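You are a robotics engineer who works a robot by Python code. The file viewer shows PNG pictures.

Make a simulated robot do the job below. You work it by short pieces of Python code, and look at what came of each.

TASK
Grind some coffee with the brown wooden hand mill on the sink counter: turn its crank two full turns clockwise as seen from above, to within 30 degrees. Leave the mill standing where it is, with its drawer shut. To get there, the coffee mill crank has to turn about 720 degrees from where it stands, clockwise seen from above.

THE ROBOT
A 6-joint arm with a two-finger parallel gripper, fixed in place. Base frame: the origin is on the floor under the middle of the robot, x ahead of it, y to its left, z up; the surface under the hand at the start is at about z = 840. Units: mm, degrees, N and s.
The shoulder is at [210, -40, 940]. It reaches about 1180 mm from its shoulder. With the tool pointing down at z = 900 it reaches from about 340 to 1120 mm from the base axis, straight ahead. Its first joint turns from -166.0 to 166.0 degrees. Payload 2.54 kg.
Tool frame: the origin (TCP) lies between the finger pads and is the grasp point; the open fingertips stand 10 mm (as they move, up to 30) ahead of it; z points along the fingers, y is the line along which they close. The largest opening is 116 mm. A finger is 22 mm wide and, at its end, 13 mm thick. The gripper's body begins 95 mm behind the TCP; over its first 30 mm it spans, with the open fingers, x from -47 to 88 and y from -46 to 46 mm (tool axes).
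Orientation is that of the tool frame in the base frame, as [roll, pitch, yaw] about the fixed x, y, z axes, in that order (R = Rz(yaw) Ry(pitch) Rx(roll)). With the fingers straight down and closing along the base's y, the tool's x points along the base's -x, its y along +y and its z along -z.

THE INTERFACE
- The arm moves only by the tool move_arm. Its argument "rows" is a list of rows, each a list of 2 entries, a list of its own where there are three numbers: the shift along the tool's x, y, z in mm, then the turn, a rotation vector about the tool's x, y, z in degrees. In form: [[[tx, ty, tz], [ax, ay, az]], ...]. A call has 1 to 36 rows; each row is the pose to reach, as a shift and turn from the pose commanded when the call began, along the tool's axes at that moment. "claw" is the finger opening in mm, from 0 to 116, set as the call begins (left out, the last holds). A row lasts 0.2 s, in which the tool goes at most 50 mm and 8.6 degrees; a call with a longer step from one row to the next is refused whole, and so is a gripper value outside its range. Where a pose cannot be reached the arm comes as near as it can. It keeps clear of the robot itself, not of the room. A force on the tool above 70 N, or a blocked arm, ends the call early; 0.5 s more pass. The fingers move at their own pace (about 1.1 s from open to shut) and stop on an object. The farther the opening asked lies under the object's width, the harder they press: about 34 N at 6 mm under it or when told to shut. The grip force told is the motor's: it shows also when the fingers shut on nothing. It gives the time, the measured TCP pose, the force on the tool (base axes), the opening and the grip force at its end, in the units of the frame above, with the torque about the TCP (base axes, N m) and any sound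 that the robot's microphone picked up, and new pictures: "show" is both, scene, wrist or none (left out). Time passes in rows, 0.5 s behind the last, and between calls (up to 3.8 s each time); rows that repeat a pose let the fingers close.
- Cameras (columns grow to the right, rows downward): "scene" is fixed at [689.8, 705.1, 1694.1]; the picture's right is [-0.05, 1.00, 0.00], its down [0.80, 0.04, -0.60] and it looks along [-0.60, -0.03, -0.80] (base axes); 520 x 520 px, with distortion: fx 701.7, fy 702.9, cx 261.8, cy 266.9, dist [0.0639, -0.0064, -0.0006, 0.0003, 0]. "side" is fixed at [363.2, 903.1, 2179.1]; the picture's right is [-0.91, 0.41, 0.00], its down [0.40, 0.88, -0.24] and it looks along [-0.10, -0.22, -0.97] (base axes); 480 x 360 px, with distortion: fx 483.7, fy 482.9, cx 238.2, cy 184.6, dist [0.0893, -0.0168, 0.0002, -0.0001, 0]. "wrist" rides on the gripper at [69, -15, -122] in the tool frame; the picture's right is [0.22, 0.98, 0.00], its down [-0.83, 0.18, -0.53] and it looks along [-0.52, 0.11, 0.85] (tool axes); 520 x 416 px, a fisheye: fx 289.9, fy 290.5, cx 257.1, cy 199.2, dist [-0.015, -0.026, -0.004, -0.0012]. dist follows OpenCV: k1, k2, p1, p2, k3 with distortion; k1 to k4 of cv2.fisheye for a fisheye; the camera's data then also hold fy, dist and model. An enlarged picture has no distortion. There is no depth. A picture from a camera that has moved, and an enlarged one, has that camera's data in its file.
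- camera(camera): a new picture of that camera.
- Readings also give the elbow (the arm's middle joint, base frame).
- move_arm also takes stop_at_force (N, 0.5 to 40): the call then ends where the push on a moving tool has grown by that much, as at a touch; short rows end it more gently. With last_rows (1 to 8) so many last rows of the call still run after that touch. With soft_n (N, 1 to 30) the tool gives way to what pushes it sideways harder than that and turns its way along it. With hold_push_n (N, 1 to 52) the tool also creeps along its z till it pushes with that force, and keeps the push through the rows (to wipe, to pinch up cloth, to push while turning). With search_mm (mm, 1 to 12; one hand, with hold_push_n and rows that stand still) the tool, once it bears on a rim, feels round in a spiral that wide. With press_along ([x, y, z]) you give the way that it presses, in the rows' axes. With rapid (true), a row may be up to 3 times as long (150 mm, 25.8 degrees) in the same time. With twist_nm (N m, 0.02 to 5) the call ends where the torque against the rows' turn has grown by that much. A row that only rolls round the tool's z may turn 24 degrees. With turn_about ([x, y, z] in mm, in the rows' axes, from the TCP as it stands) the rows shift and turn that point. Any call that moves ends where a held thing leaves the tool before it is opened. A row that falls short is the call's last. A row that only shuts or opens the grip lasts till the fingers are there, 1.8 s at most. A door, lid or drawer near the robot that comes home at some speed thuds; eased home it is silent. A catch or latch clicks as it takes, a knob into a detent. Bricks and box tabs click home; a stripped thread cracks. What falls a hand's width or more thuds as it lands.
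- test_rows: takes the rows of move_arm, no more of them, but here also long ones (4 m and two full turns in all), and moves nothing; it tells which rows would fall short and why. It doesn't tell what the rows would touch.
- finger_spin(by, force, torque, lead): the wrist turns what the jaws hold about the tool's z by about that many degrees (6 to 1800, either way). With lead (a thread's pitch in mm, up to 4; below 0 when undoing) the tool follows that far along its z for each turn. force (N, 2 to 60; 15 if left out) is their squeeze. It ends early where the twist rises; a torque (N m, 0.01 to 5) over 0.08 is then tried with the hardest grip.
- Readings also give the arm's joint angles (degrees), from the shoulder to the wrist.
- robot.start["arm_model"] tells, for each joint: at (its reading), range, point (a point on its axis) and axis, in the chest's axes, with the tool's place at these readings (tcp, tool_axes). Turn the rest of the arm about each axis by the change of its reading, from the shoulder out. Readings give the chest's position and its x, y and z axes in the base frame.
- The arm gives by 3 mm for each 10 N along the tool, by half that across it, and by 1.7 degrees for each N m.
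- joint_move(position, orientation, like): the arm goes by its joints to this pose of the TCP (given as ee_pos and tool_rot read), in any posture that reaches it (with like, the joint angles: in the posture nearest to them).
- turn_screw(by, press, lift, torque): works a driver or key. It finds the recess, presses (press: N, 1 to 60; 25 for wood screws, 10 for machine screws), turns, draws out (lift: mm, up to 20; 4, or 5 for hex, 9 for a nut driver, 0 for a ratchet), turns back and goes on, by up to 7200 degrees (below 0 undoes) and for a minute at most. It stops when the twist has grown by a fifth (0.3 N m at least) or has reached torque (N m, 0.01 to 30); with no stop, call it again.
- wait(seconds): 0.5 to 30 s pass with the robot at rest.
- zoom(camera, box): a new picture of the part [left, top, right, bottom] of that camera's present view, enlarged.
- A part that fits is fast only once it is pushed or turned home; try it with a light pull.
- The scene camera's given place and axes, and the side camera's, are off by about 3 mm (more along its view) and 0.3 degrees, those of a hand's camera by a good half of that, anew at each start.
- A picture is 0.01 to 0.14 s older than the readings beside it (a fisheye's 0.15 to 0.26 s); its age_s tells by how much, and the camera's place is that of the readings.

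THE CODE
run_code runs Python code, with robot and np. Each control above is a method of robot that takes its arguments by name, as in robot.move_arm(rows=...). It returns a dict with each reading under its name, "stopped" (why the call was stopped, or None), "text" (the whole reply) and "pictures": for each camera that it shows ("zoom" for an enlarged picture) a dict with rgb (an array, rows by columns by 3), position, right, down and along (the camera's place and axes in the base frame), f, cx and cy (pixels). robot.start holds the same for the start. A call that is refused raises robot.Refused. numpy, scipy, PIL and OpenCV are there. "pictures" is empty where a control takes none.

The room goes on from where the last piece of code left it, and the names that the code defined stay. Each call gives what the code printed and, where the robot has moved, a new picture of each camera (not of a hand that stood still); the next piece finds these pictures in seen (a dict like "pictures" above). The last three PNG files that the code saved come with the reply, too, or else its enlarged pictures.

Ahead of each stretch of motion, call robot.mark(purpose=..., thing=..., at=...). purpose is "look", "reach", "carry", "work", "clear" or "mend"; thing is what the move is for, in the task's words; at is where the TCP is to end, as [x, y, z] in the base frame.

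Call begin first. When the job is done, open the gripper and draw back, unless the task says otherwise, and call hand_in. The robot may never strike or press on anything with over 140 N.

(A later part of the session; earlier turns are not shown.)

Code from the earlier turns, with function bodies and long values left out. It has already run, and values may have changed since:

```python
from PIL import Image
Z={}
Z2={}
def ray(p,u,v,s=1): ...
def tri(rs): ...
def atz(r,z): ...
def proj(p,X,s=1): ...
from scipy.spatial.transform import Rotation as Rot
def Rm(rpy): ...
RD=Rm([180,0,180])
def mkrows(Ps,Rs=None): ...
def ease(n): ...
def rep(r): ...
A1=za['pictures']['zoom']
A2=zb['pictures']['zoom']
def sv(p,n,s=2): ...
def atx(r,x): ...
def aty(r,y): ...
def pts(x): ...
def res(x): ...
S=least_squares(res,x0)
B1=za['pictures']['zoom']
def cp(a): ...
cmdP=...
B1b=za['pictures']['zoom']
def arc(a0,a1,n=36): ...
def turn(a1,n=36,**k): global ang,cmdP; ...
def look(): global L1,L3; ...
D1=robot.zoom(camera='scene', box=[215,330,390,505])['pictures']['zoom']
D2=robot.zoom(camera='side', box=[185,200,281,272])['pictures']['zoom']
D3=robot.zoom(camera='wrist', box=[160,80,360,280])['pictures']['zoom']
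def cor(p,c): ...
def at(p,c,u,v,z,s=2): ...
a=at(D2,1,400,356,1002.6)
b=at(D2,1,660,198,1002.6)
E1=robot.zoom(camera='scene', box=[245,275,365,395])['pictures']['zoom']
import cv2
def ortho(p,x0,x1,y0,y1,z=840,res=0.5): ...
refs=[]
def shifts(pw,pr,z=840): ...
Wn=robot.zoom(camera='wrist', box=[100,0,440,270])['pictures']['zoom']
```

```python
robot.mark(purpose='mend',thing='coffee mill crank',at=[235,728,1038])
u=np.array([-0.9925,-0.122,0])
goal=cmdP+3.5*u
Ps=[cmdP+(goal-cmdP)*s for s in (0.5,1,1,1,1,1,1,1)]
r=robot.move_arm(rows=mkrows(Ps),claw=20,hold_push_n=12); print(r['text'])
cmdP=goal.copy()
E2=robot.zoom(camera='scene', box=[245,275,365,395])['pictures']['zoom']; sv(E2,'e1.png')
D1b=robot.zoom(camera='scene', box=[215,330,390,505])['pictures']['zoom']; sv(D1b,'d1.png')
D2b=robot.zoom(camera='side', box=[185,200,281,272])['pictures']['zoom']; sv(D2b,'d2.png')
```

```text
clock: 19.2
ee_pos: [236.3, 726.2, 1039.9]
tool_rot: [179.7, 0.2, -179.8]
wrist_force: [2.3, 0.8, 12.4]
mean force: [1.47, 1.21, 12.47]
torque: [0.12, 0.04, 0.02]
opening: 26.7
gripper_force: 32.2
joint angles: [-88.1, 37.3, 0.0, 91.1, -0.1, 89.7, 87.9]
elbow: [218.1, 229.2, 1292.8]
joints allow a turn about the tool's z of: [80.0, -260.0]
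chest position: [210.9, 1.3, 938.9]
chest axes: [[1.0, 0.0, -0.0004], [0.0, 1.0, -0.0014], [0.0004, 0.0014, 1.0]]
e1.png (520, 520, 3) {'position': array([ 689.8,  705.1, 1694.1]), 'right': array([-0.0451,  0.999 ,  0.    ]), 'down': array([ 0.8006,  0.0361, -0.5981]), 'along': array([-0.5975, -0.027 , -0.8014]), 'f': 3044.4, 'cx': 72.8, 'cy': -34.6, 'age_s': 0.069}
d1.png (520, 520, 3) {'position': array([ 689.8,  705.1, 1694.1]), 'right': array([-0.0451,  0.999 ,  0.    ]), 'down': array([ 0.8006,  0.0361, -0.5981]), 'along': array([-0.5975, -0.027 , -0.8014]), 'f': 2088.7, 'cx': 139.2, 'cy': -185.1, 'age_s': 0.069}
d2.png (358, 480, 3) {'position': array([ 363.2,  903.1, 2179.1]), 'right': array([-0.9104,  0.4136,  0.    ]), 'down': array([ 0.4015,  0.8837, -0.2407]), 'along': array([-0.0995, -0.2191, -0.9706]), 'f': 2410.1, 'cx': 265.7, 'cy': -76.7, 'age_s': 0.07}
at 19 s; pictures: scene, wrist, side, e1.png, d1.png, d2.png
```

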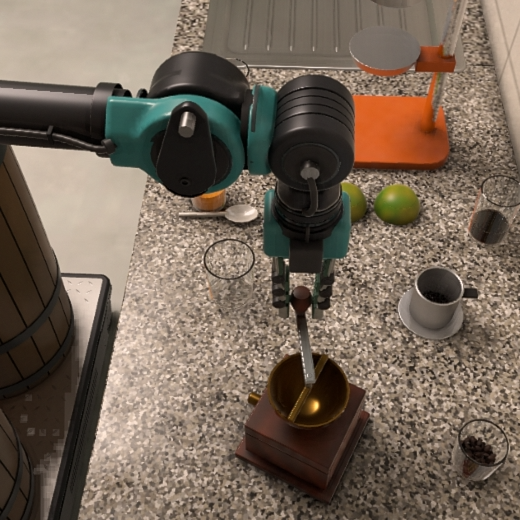

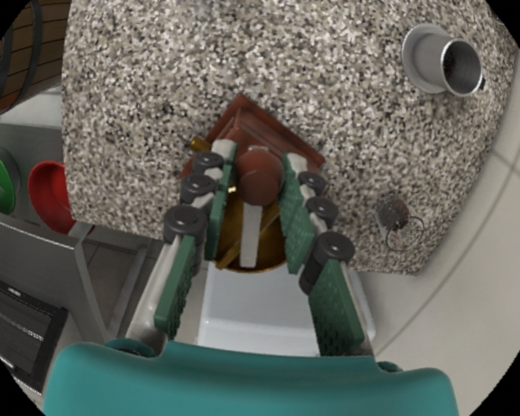

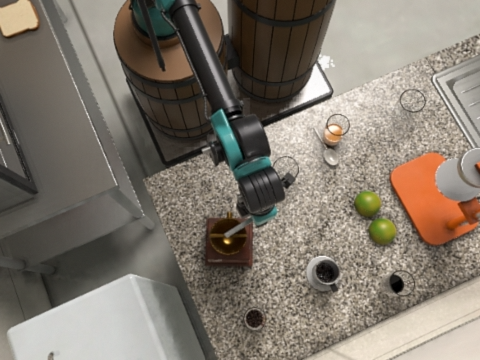

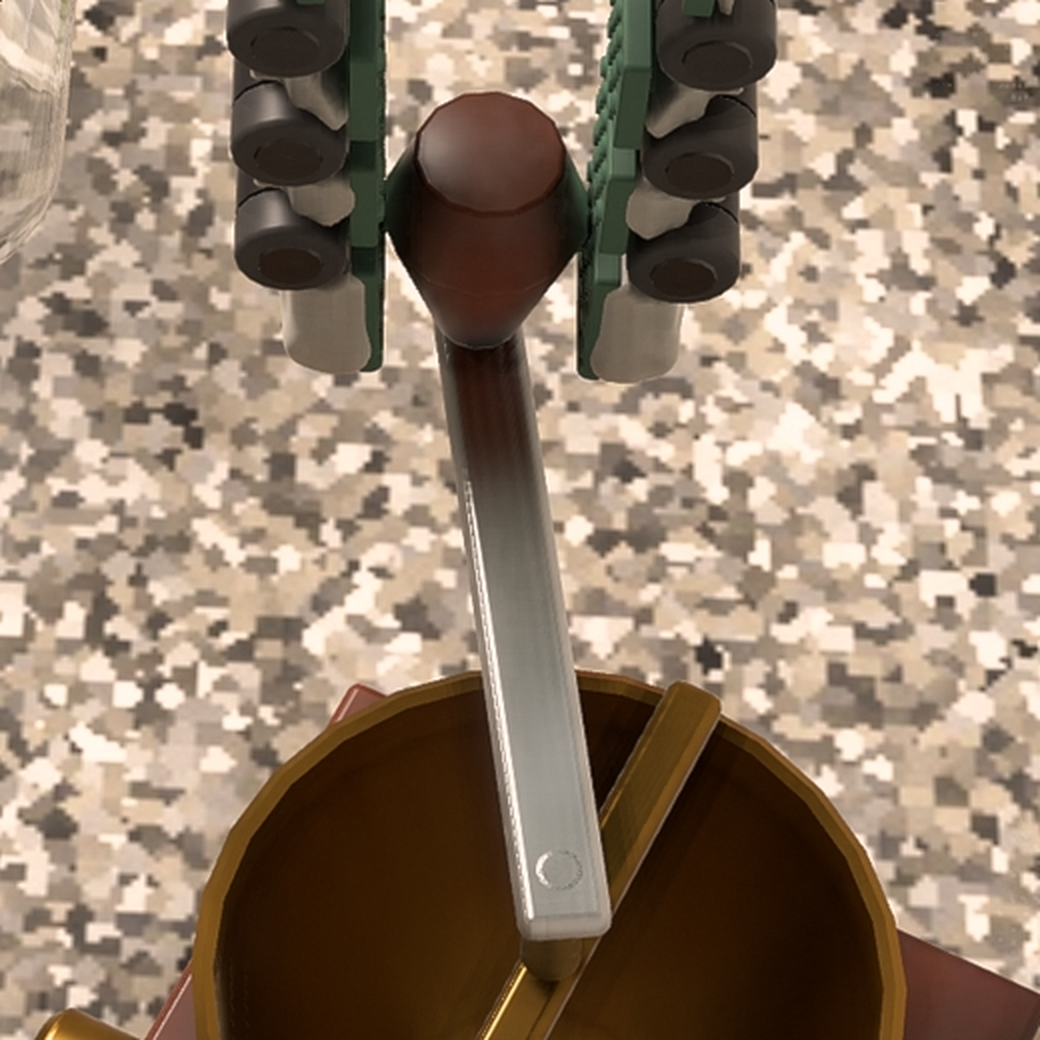

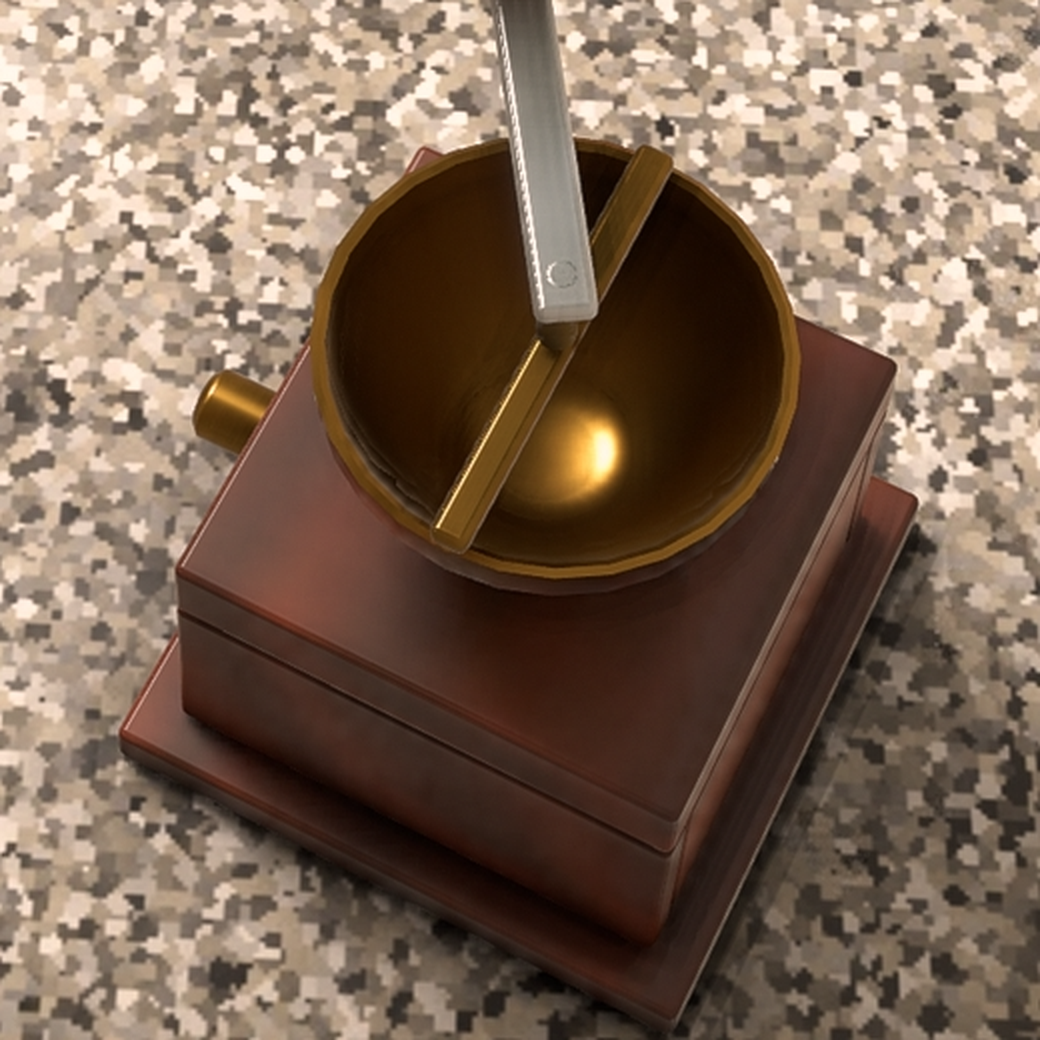

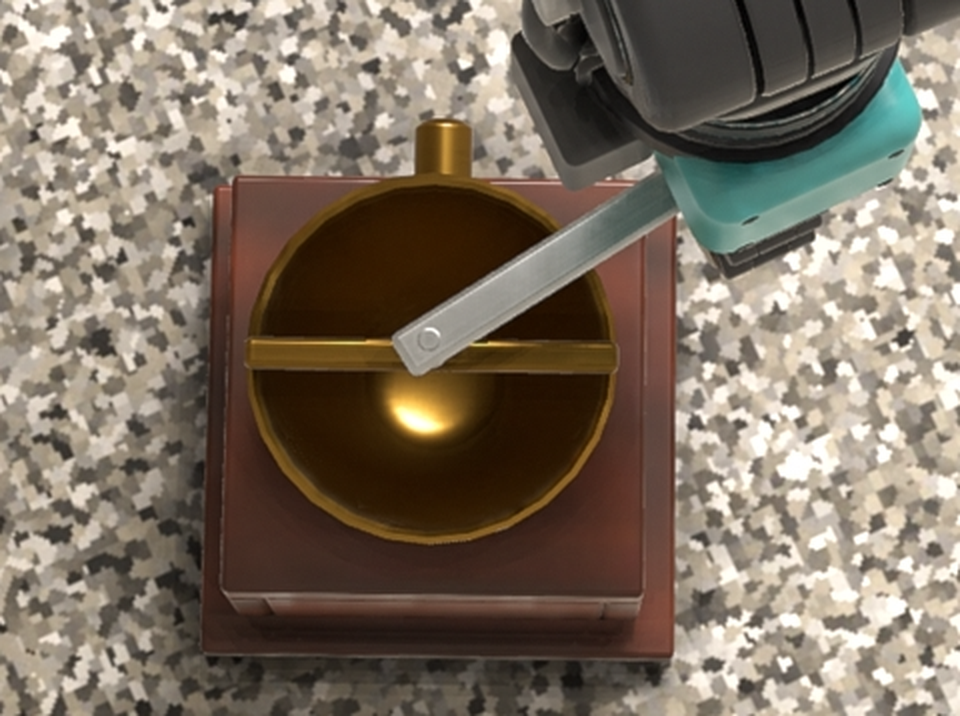

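```python
s_sc=at(E2,0,559,870,1002.6);s_si=at(D2b,1,428,339,1002.6);k_sc=at(E2,0,489,152,1041.9)
print(s_sc.round(1),s_si.round(1),k_sc.round(1),np.hypot(*(k_sc-s_sc)[:2]),np.degrees(np.arctan2(*(k_sc-s_sc)[1::-1])))
for h in (38,39,39.3,40):
    a=at(Z2['scene'],0,434,774,1002.6+h)-at(Z2['scene'],0,461.5,164,1002.6); b=at(E2,0,489,152,1002.6+h)-s_sc
    print(h,np.hypot(*a[:2]).round(2),np.hypot(*b[:2]).round(2))
print(at(Z2['side'],1,586,315,1002.6),at(Z2['side'],1,130,478,1041.9))
```

```text
[ 317.6  738.9 1002.6] [ 318.2  738.6 1002.6] [ 233.8  727.1 1041.9] 84.61292852402622 -171.95784940231363
38 85.22 85.5
39 85.65 84.82
39.3 85.78 84.61
40 86.08 84.14
[ 319.80182645  700.05017288 1002.6       ] [ 404.90902654  700.25660439 1041.9       ]
at 19 s; pictures: none, as the robot has not moved
```

```python
RC=84.3; C0=np.array([319.6,739.6,cmdP[2]]); ang=172.3
print(cp(ang),cmdP)
robot.mark(purpose='work',thing='coffee mill crank',at=[402,739,1040])
r=turn(270,n=20,hold_push_n=12)
def rad(r):
    a=np.radians(ang); F=np.array(r['wrist_force'])
    print('F outward on mill',round(-F@[np.cos(a),-np.sin(a),0],1),'tangential',round(-F@[-np.sin(a),-np.cos(a),0],1),'down',F[2])
def look2():
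    global D1c,D2c
    D1c=robot.zoom(camera='scene', box=[215,330,390,505])['pictures']['zoom']; Image.fromarray(D1c['rgb']).resize((1040,1040),Image.LANCZOS).save('d1.png')
    D2c=robot.zoom(camera='side', box=[185,200,281,272])['pictures']['zoom']; Image.fromarray(D2c['rgb']).resize((960,716),Image.LANCZOS).save('d2.png')
rad(r); look2()
```

```text
[ 236.06011626  728.30496457 1039.5       ] [ 235.98856166  728.24992427 1039.5       ]
{'stopped': None, 'clock': 23.7, 'ee_pos': [315.5, 820.3, 1034.1], 'tool_rot': [-179.2, -0.4, 179.4], 'wrist_force': [-7.2, 6.8, 13.8], 'torque': [-0.41, 0.21, -0.4], 'opening': 25.5, 'gripper_force': 28.4, 'joint angles': [-82.9, 65.9, 0.0, 66.1, 0.3, 90.6, 83.4]}
cmd [ 319.6  823.9 1039.5]
F outward on mill -6.8 tangential 7.2 down 13.8
at 24 s; pictures: scene, wrist, side, d1.png, d2.png
```

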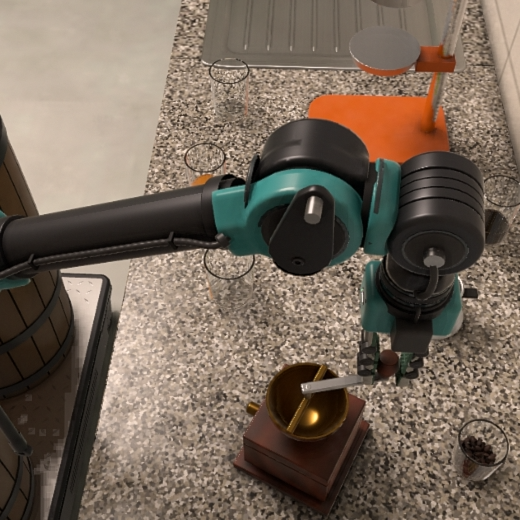

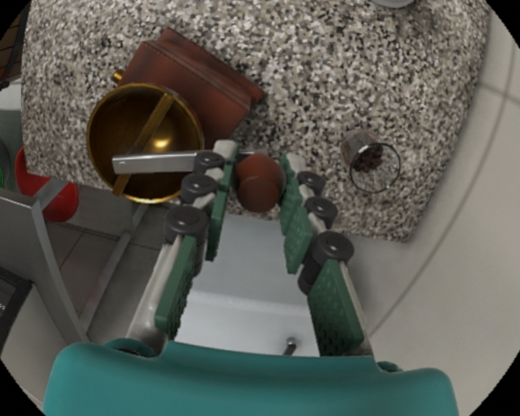

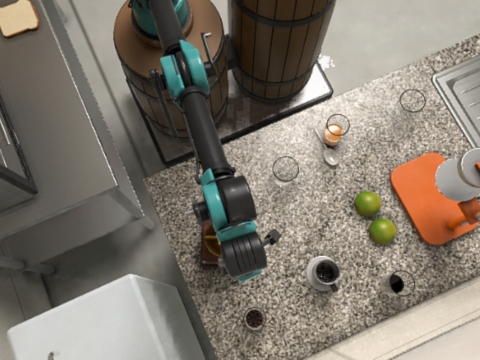

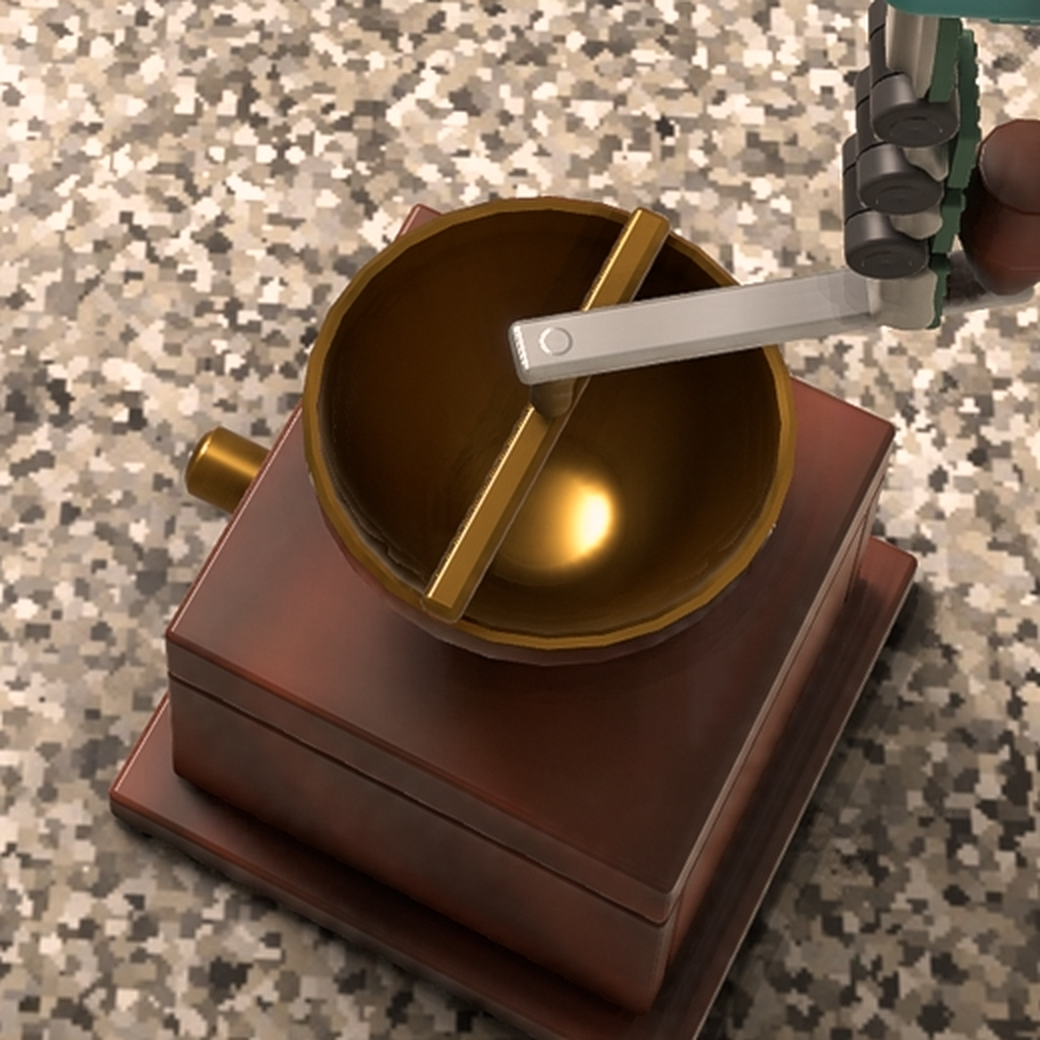

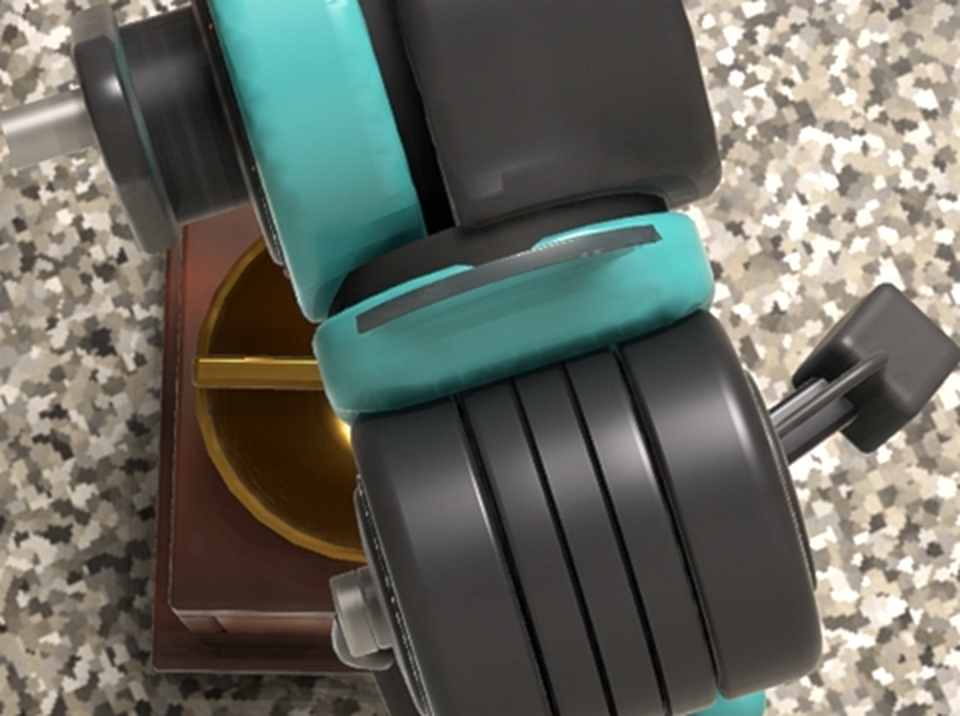

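```python
G1=robot.zoom(camera='wrist', box=[180,110,340,270])['pictures']['zoom']; sv(G1,'b1.png')
G2=robot.zoom(camera='scene', box=[335,320,425,410])['pictures']['zoom']; sv(G2,'e1.png')
print('shaft',at(D1c,0,555,341,1002.6).round(1))
Q=np.array([at(D1c,0,u,v,918.9) for u,v in [(166,633),(669,893),(894,427)]]);print(Q.round(1),[np.degrees(np.arctan2(*(Q[i+1]-Q[i])[1::-1])).round(1) for i in range(2)])
a=at(D1c,0,555,341,1002.6);b=at(D1c,0,830,297,1002.6);print(np.degrees(np.arctan2(*(b-a)[1::-1])))
tiles=[cv2.resize(p['rgb'][130:340,150:360],(520,520),interpolation=cv2.INTER_CUBIC) for p in (B1,B1b,L1,G1)]
T=np.vstack([np.hstack(tiles[:2]),np.hstack(tiles[2:])]); T=np.clip(T.astype(float)*1.8,0,255).astype(np.uint8)
Image.fromarray(T).save('t.png')
```

```text
b1.png (520, 520, 3) {'position': array([ 248.1,  808.3, 1156. ]), 'right': array([-0.2055,  0.9786, -0.0098]), 'down': array([0.8309, 0.1797, 0.5266]), 'along': array([ 0.5171,  0.1001, -0.85  ]), 'f': 884.6, 'cx': 249.7, 'cy': 291.3, 'age_s': 0.178}
e1.png (520, 520, 3) {'position': array([ 689.8,  705.1, 1694.1]), 'right': array([-0.0451,  0.999 ,  0.    ]), 'down': array([ 0.8006,  0.0361, -0.5981]), 'along': array([-0.5975, -0.027 , -0.8014]), 'f': 4072.2, 'cx': -423.5, 'cy': -306.5, 'age_s': 0.082}
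shaft [ 331.4  737.7 1002.6]
[[355.9 665.5 918.9]
 [403.5 764.2 918.9]
 [304.7 810.7 918.9]] [np.float64(64.3), np.float64(154.8)]
102.66583607838386
at 24 s; pictures: b1.png, e1.png, t.png
```

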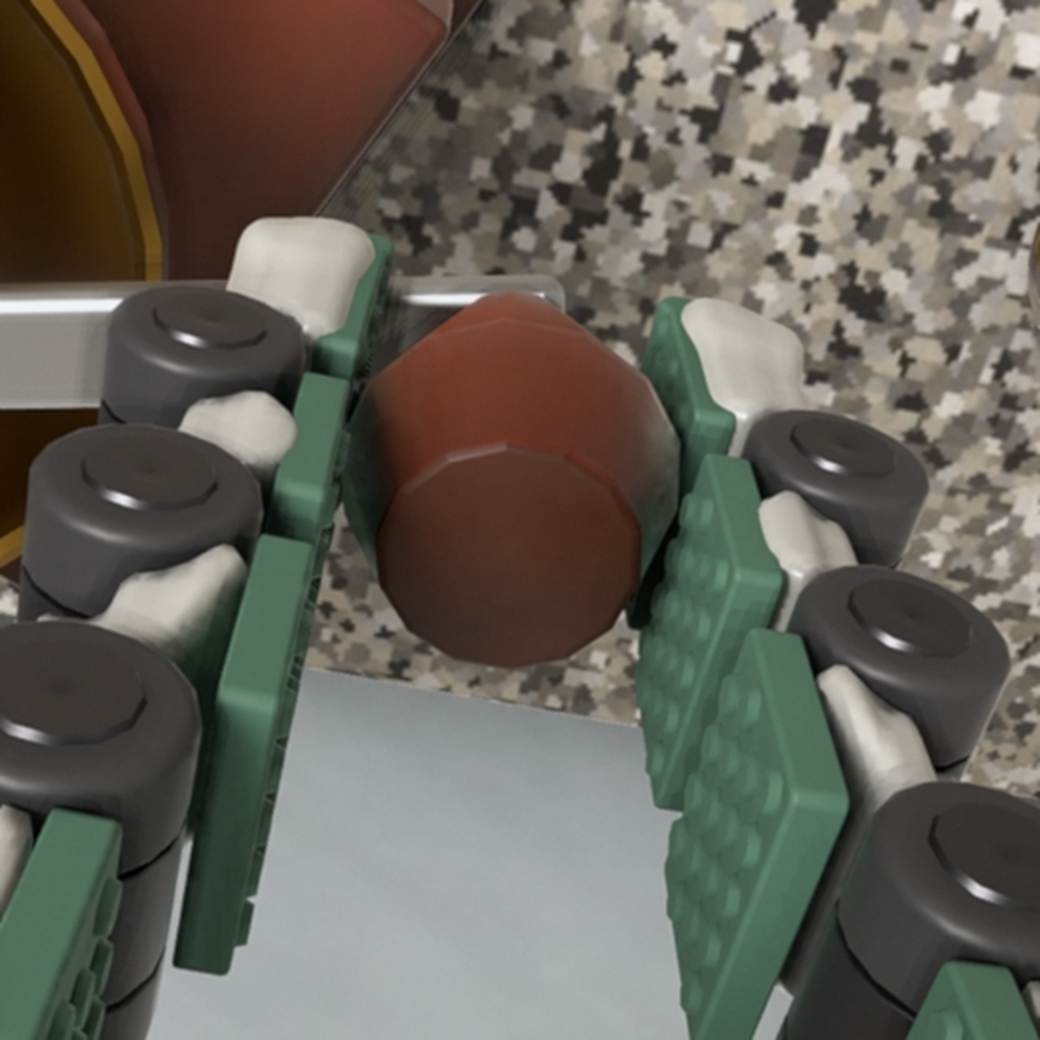

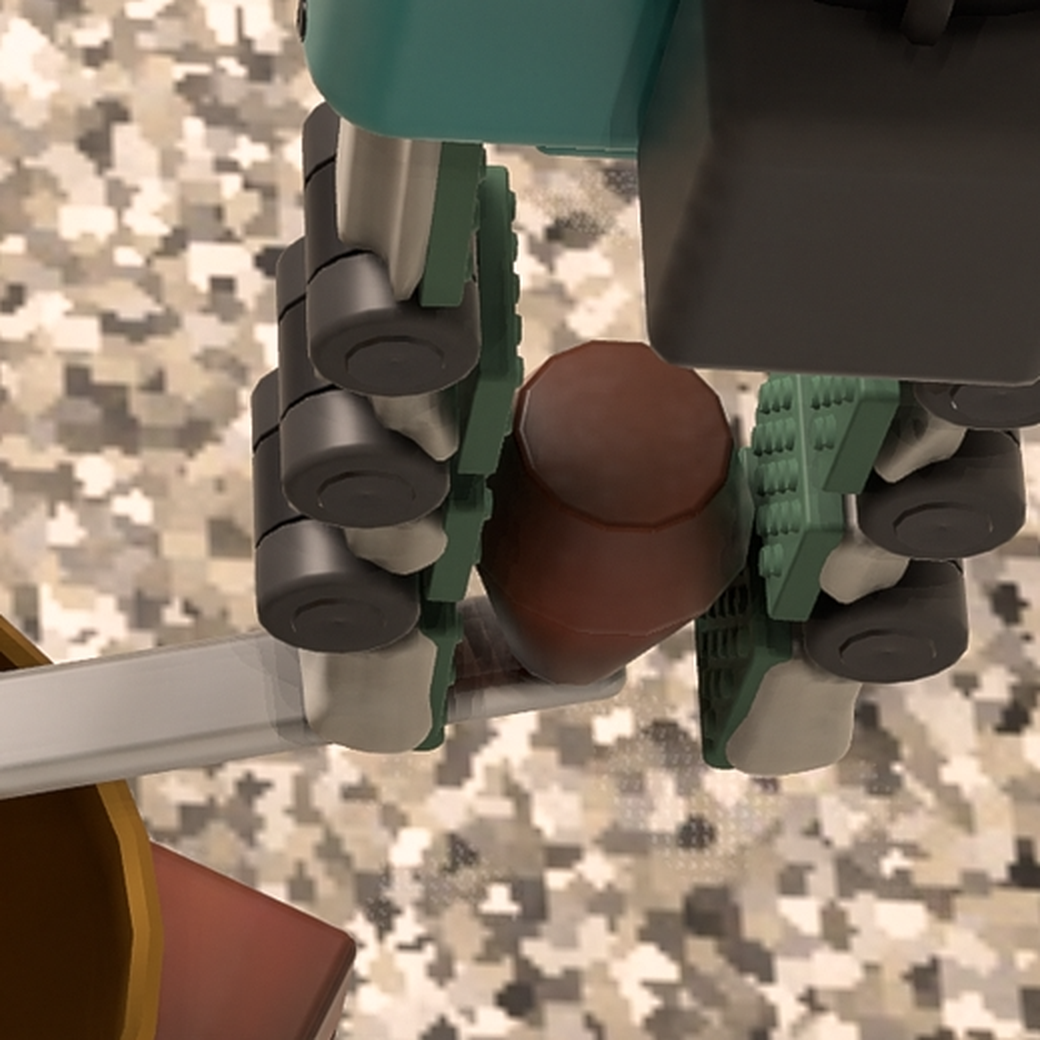

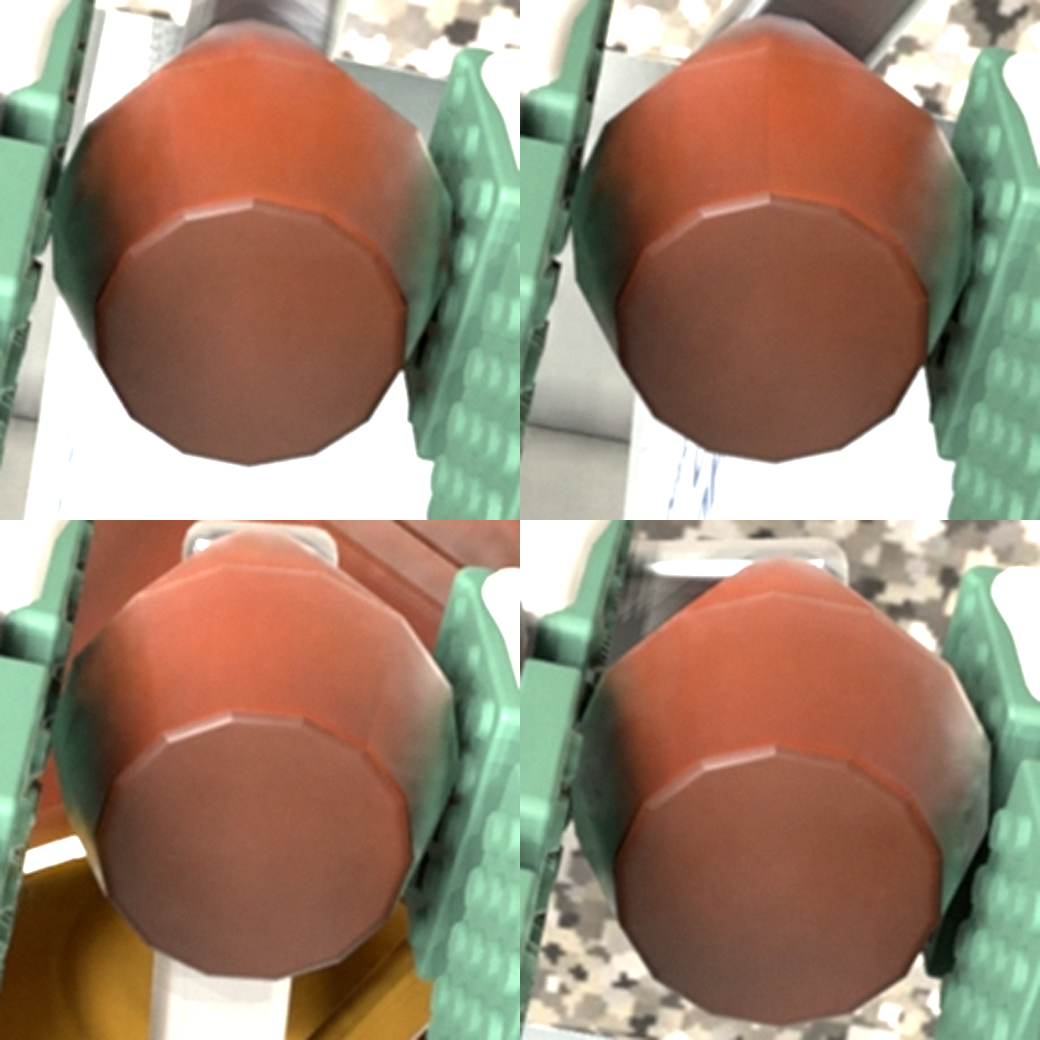

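```python
robot.mark(purpose='mend',thing='coffee mill crank',at=[314,820,1040])
Ps=[cmdP+np.array(d) for d in ([-2,-0.5,3],[-3.5,-1,4.5],[-4.3,-1.4,7.5],[-4.3,-1.4,10.5])]
r=robot.move_arm(rows=mkrows(Ps),claw=36); print(r['text'])
cmdP=Ps[-1].copy()
G1=robot.zoom(camera='wrist', box=[180,110,340,270])['pictures']['zoom']; sv(G1,'b1.png')
G2=robot.zoom(camera='scene', box=[285,320,425,460])['pictures']['zoom']; sv(G2,'e1.png')
```

```text
clock: 25.0
ee_pos: [316.0, 820.6, 1040.1]
tool_rot: [-180.0, 0.1, -180.0]
wrist_force: [-0.2, -0.6, 0.3]
torque: [0.0, -0.04, 0.0]
opening: 35.6
gripper_force: 0.0
joint angles: [-83.1, 65.4, 0.0, 65.5, -0.1, 90.0, 83.1]
elbow: [257.5, 362.9, 1125.7]
joints allow a turn about the tool's z of: [0.0, 0.0]
chest position: [211.0, 1.9, 939.8]
chest axes: [[1.0, 0.0, -0.0005], [0.0, 1.0, -0.0024], [0.0005, 0.0024, 1.0]]
b1.png (520, 520, 3) {'position': array([ 247.3,  806.2, 1164.1]), 'right': array([-0.2167,  0.9762, -0.002 ]), 'down': array([0.8244, 0.1841, 0.5352]), 'along': array([ 0.5229,  0.1143, -0.8447]), 'f': 884.6, 'cx': 249.7, 'cy': 291.3, 'age_s': 0.199}
e1.png (520, 520, 3) {'position': array([ 689.8,  705.1, 1694.1]), 'right': array([-0.0451,  0.999 ,  0.    ]), 'down': array([ 0.8006,  0.0361, -0.5981]), 'along': array([-0.5975, -0.027 , -0.8014]), 'f': 2616.6, 'cx': -86.3, 'cy': -196.4, 'age_s': 0.069}
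at 25 s; pictures: scene, wrist, side, b1.png, e1.png
```

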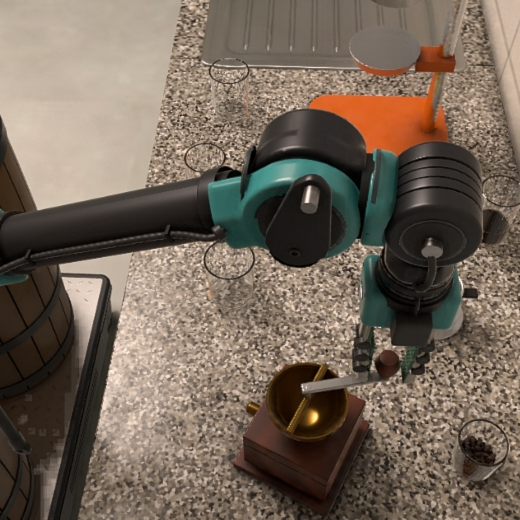

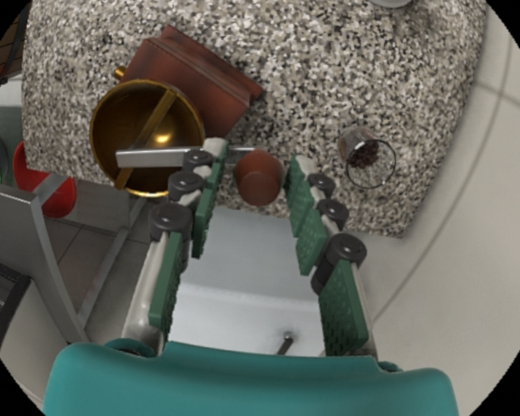

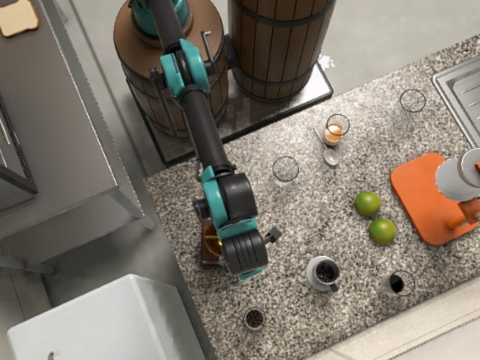

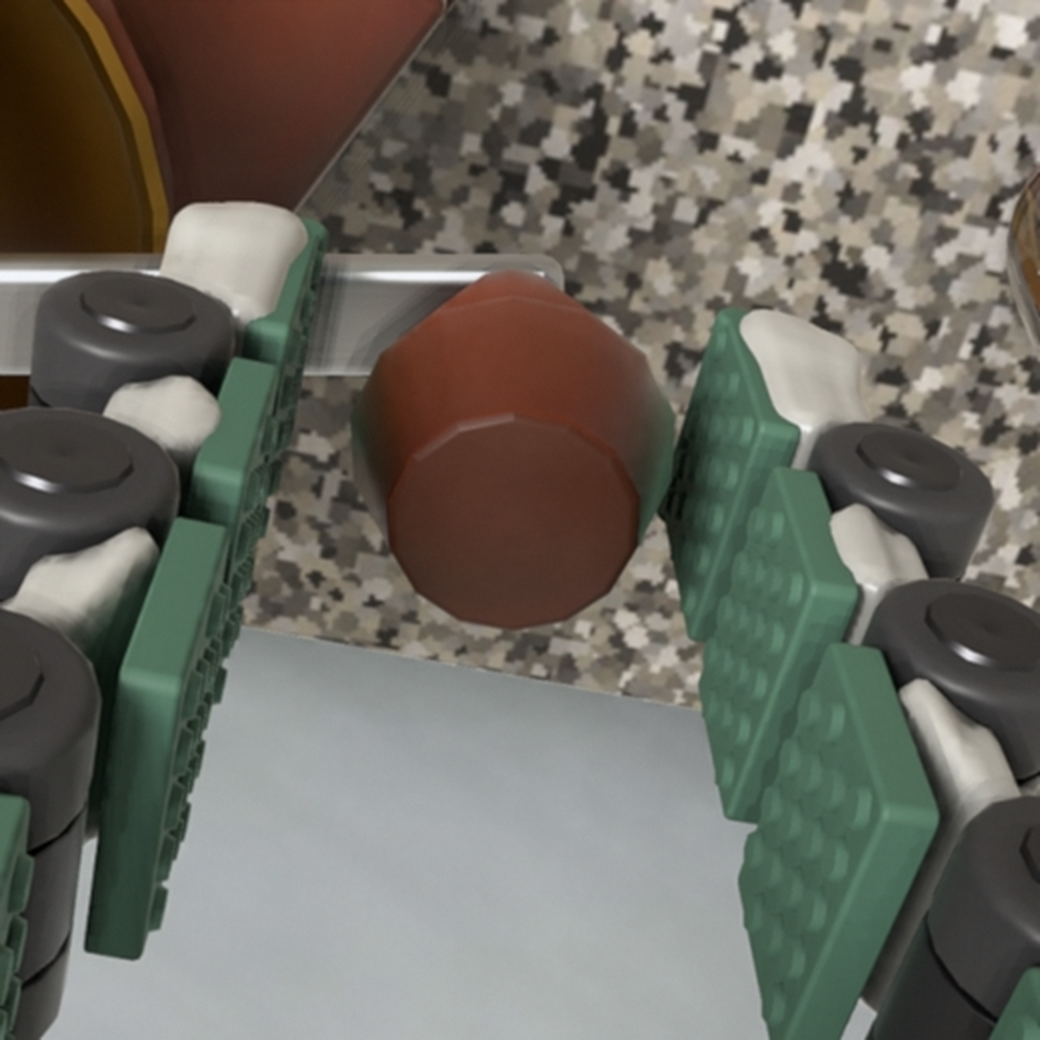

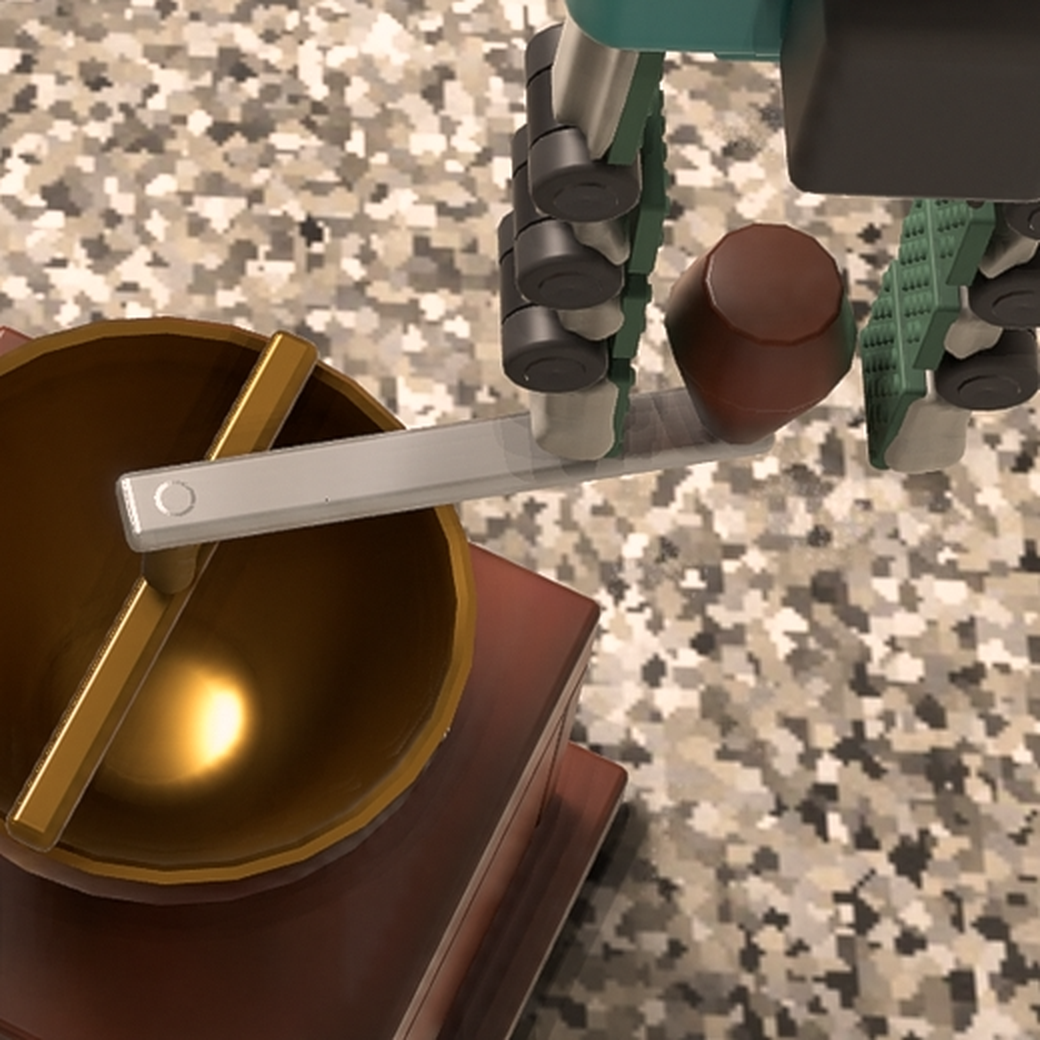

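```python
s=at(G2,0,175,497,1002.6);k=at(G2,0,773,283,1040.9);kw=at(G1,2,513,520,1040.9)
print(s.round(1),k.round(1),kw.round(1),np.hypot(*(k-s)[:2]),np.degrees(np.arctan2(*(k-s)[1::-1])))
cmdP=np.array([315.8,821.0,1040.0])
Cc=np.array([332.2,737.5,1040.0]); RC=85.2
def Rpsi(psi): return Rot.from_euler('z',-psi,degrees=True).as_matrix()@RD
def cpt(a,R=None):
    a=np.radians(a); return Cc+(R or RC)*np.array([np.cos(a),-np.sin(a),0])
print(cpt(258.5))
def plan_test(seq):
    return robot.test_rows(rows=mkrows([cpt(a) for a,p in seq],[Rpsi(p) for a,p in seq]))['text']
seq=[(258.5,-40),(258.5,-84)]+[(a,p) for a,p in zip(np.linspace(258.5,462,9)[1:],np.linspace(-84,81,9)[1:])]+[(462,0),(462,-80),(462,-160),(462,-240)]
print(plan_test(seq))
seq=[(258.5,-84),(360,-160),(462,-240)]+[(a,p) for a,p in zip(np.linspace(462,748,11)[1:],np.linspace(-240,25,11)[1:])]
print(plan_test(seq))
```

```text
[ 331.2  737.9 1002.6] [ 313.   821.1 1040.9] [ 317.   822.6 1040.9] 85.18931192307544 102.35513126553435
[ 315.21385199  820.98958483 1040.        ]
would fall short: row 1, 2, 3, 4, 14 (row 1: the arm is stretched; short by 2.0 mm and 40.0 degrees; another posture of the arm reaches the last pose)
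would fall short: row 1, 3, 4, 5, 6, 9, 10 (row 1: the arm is stretched; short by 2.0 mm and 84.0 degrees; another posture of the arm reaches the last pose)
at 25 s; pictures: scene, wrist, side
```

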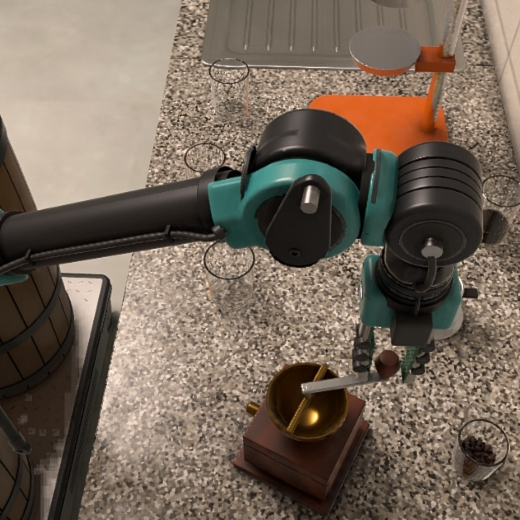

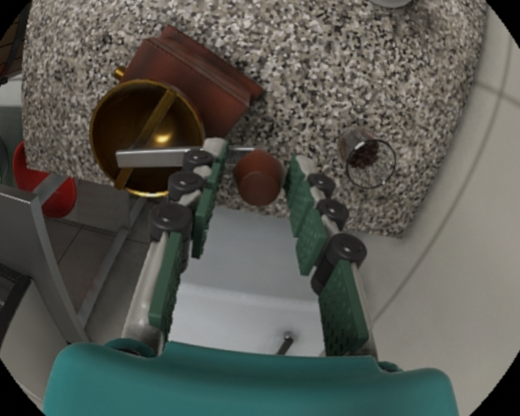

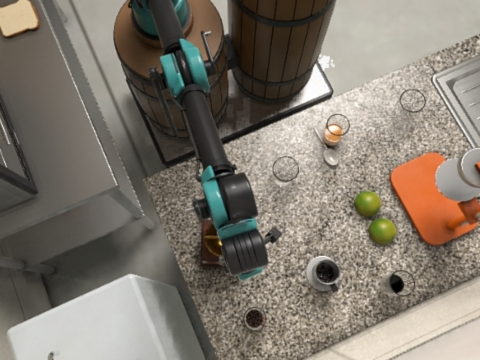

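```python
def T(seq): return robot.test_rows(rows=mkrows([np.array(P,float) for P,p in seq],[Rpsi(p) for P,p in seq]))['text']
print(T([([318,810,1040],0),([331,738,1040],-50),([331,738,978],-102),([319.5,700,978],-127)]))
Cc=np.array([319.6,700.0,1040.0])
pre=[([318,810,1040],0)]
for th in (462,):
  for lim in (-200,-220,-235,-245,-255):
    print(th,lim,T(pre+[(cpt(th),0),(cpt(th),-80),(cpt(th),-160),(cpt(th),lim)]))
  for lim in (70,80,85,90):
    print(th,lim,T(pre+[(cpt(th),0),(cpt(th),lim)]))
# rim
pts_sc=[(137,165),(394,172)]
for z in (968,972,976):
    a=at(Z['scene'],0,137,165,z,1);b=at(Z['scene'],0,394,176,z,1);c=at(Z['scene'],0,268,56,z,1);d=at(Z['scene'],0,266,290,z,1)
    print(z,np.linalg.norm(a-b).round(1),np.linalg.norm(c-d).round(1),((c+d)/2).round(1))
```

```text
every row is in reach
462 -200 would fall short: row 5 (row 5: joint 6 at its end (1 is at the shoulder); short by 2.0 mm and 69.0 degrees; another posture of the arm reaches the last pose)
462 -220 would fall short: row 5 (row 5: joint 6 at its end (1 is at the shoulder); short by 2.0 mm and 49.0 degrees; another posture of the arm reaches the last pose)
462 -235 would fall short: row 5 (row 5: joint 6 at its end (1 is at the shoulder); short by 2.0 mm and 34.0 degrees; another posture of the arm reaches the last pose)
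462 -245 would fall short: row 5 (row 5: joint 6 at its end (1 is at the shoulder); short by 1.0 mm and 24.0 degrees; another posture of the arm reaches the last pose)
462 -255 would fall short: row 5 (row 5: joint 6 at its end (1 is at the shoulder); short by 1.0 mm and 15.0 degrees; another posture of the arm reaches the last pose)
462 70 every row is in reach
462 80 every row is in reach
462 85 every row is in reach
462 90 every row is in reach
968 93.7 94.1 [317.2 700.9 968. ]
972 93.2 93.6 [319.3 700.9 972. ]
976 92.6 93.1 [321.3 701.  976. ]
at 25 s; pictures: scene, wrist, side
```

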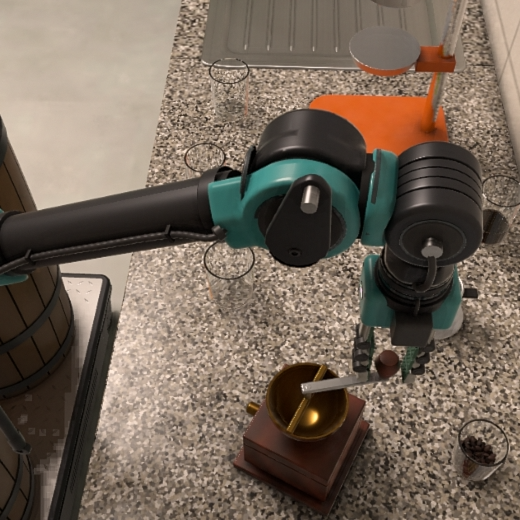

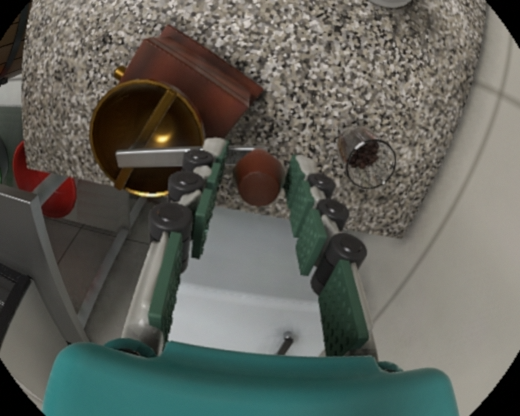

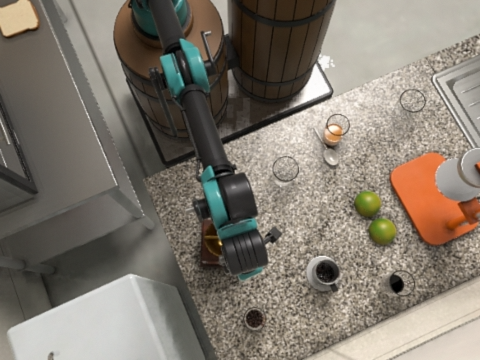

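```python
psi=0.0
def rows2(seq):
    R=Rpsi(psi)
    return [[(R.T@(np.array(P,float)-cmdP)).tolist(),[0,0,float(p-psi)]] for P,p in seq]
def T(seq): return robot.test_rows(rows=rows2(seq))['text']
for lim in (-220,-235,-245,-255):
    print(lim,T(pre+[(cpt(462),0),(cpt(462),-80),(cpt(462),-160),(cpt(462),lim)]))
print(T([([318,810,1040],0),(cpt(232),-110)]+[(cpt(a),p) for a,p in zip(np.linspace(232,458,9)[1:],np.linspace(-110,84,9)[1:])]))
print(T(pre+[(cpt(458),-100),(cpt(458),-245)]+[(cpt(a),p) for a,p in zip(np.linspace(458,722,9)[1:],np.linspace(-245,2,9)[1:])]))
# path to the hopper
K=np.array([313.8,821.3]); H=np.array([331.5,737.8,978.0])
n=16; seq=[]
for i in range(1,n+1):
    t=i/n
    sm=lambda a,b:(lambda x:x*x*(3-2*x))(np.clip((t-a)/(b-a),0,1))
    ps=-102*np.clip((t-0.06)/0.80,0,1) if i>1 else 0
    P=cmdP.copy(); P[:2]+= (H[:2]-cmdP[:2])*(0.12*sm(0,0.2)+0.88*sm(0.2,0.85)); P[2]+=(H[2]-cmdP[2])*sm(0.66,1.0)
    seq.append((P,ps))
    kk=Rpsi(ps).T@np.r_[K-P[:2],0]
    print(i,P.round(1),round(ps,1),'knob in hand',kk[:2].round(0))
print(T(seq))
```

```text
-220 every row is in reach
-235 every row is in reach
-245 every row is in reach
-255 every row is in reach
every row is in reach
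every row is in reach
1 [ 316.2  818.7 1040. ] 0 knob in hand [2. 3.]
2 [ 317.1  814.2 1040. ] -8.3 knob in hand [2. 8.]
3 [ 317.7  811.1 1040. ] -16.3 knob in hand [ 1. 11.]
4 [ 317.9  809.8 1040. ] -24.2 knob in hand [-1. 12.]
5 [ 318.8  805.2 1040. ] -32.2 knob in hand [-4. 16.]
6 [ 320.1  798.  1040. ] -40.2 knob in hand [-10.  22.]
7 [ 321.9  788.8 1040. ] -48.1 knob in hand [-19.  28.]
8 [ 323.8  778.6 1040. ] -56.1 knob in hand [-30.  32.]
9 [ 325.8  768.1 1040. ] -64.1 knob in hand [-43.  34.]
10 [ 327.7  758.  1040. ] -72.0 knob in hand [-56.  33.]
11 [ 329.3  749.2 1038.8] -80.0 knob in hand [-68.  28.]
12 [ 330.6  742.5 1029.3] -88.0 knob in hand [-78.  20.]
13 [ 331.4  738.5 1013.8] -95.9 knob in hand [-84.   9.]
14 [331.5 737.8 997. ] -102.0 knob in hand [-85.  -0.]
15 [331.5 737.8 983.5] -102.0 knob in hand [-85.  -0.]
16 [331.5 737.8 978. ] -102.0 knob in hand [-85.  -0.]
every row is in reach
at 25 s; pictures: scene, wrist, side
```

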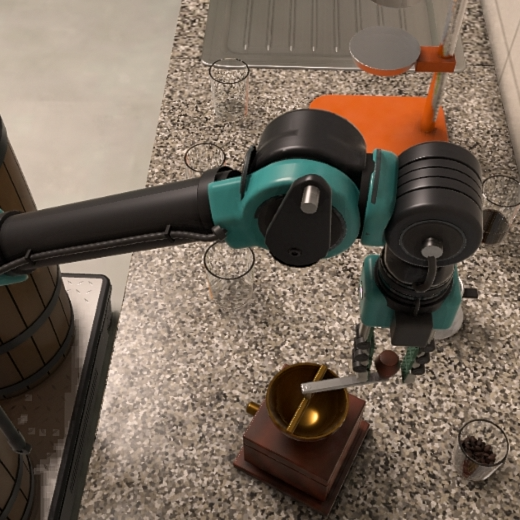

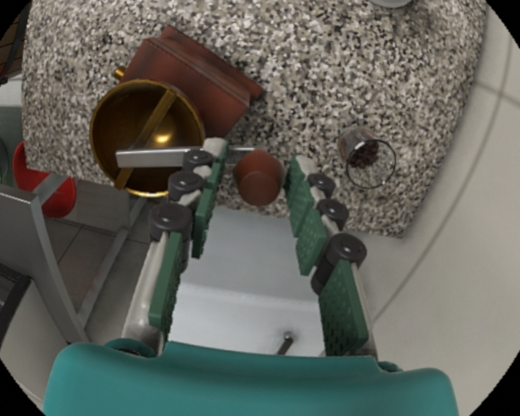

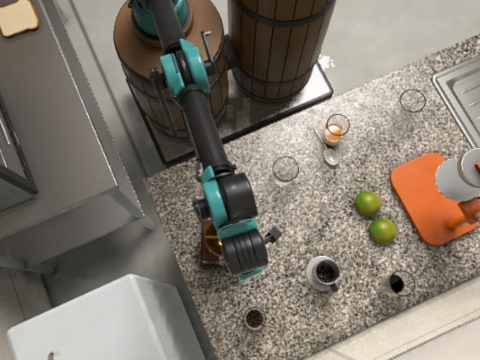

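```python
seq2=[(cmdP+np.array([0.2,-1.0,0]),0)]+[(cmdP+np.array([0.5,-2.8,0]),-3)]+seq[1:]
robot.mark(purpose='mend',thing='coffee mill',at=H.tolist())
def go(seq,**k):
    global cmdP,psi
    r=robot.move_arm(rows=rows2(seq),**k); rep(r)
    if r['stopped'] is None: cmdP=np.array(seq[-1][0],float); psi=float(seq[-1][1]); print('cmd',cmdP.round(1),psi)
    else: print(r['text'])
    return r
r=go(seq2,claw=113)
G1=robot.zoom(camera='wrist', box=[80,20,440,380])['pictures']['zoom']; sv(G1,'b1.png')
G2=robot.zoom(camera='scene', box=[215,330,390,505])['pictures']['zoom']; sv(G2,'e1.png')
```

```text
{'stopped': None, 'clock': 28.9, 'ee_pos': [332.0, 739.4, 979.6], 'tool_rot': [179.9, 0.0, -77.9], 'wrist_force': [-0.5, 0.3, -0.1], 'torque': [-0.01, -0.02, 0.02], 'opening': 113.1, 'gripper_force': 0.1, 'joint angles': [-81.1, 41.3, 0.0, 96.9, 0.1, 89.9, -21.0]}
cmd [331.5 737.8 978. ] -102.0
b1.png (520, 520, 3) {'position': array([ 361.9,  675. , 1101.9]), 'right': array([-0.9102, -0.4142,  0.0025]), 'down': array([-0.3491,  0.7703,  0.5336]), 'along': array([-0.223 ,  0.4849, -0.8457]), 'f': 285.3, 'cx': 253.3, 'cy': 258.0, 'age_s': 0.194}
e1.png (520, 520, 3) {'position': array([ 689.8,  705.1, 1694.1]), 'right': array([-0.0451,  0.999 ,  0.    ]), 'down': array([ 0.8006,  0.0361, -0.5981]), 'along': array([-0.5975, -0.027 , -0.8014]), 'f': 2088.7, 'cx': 139.2, 'cy': -185.1, 'age_s': 0.098}
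at 29 s; pictures: scene, wrist, side, b1.png, e1.png
```

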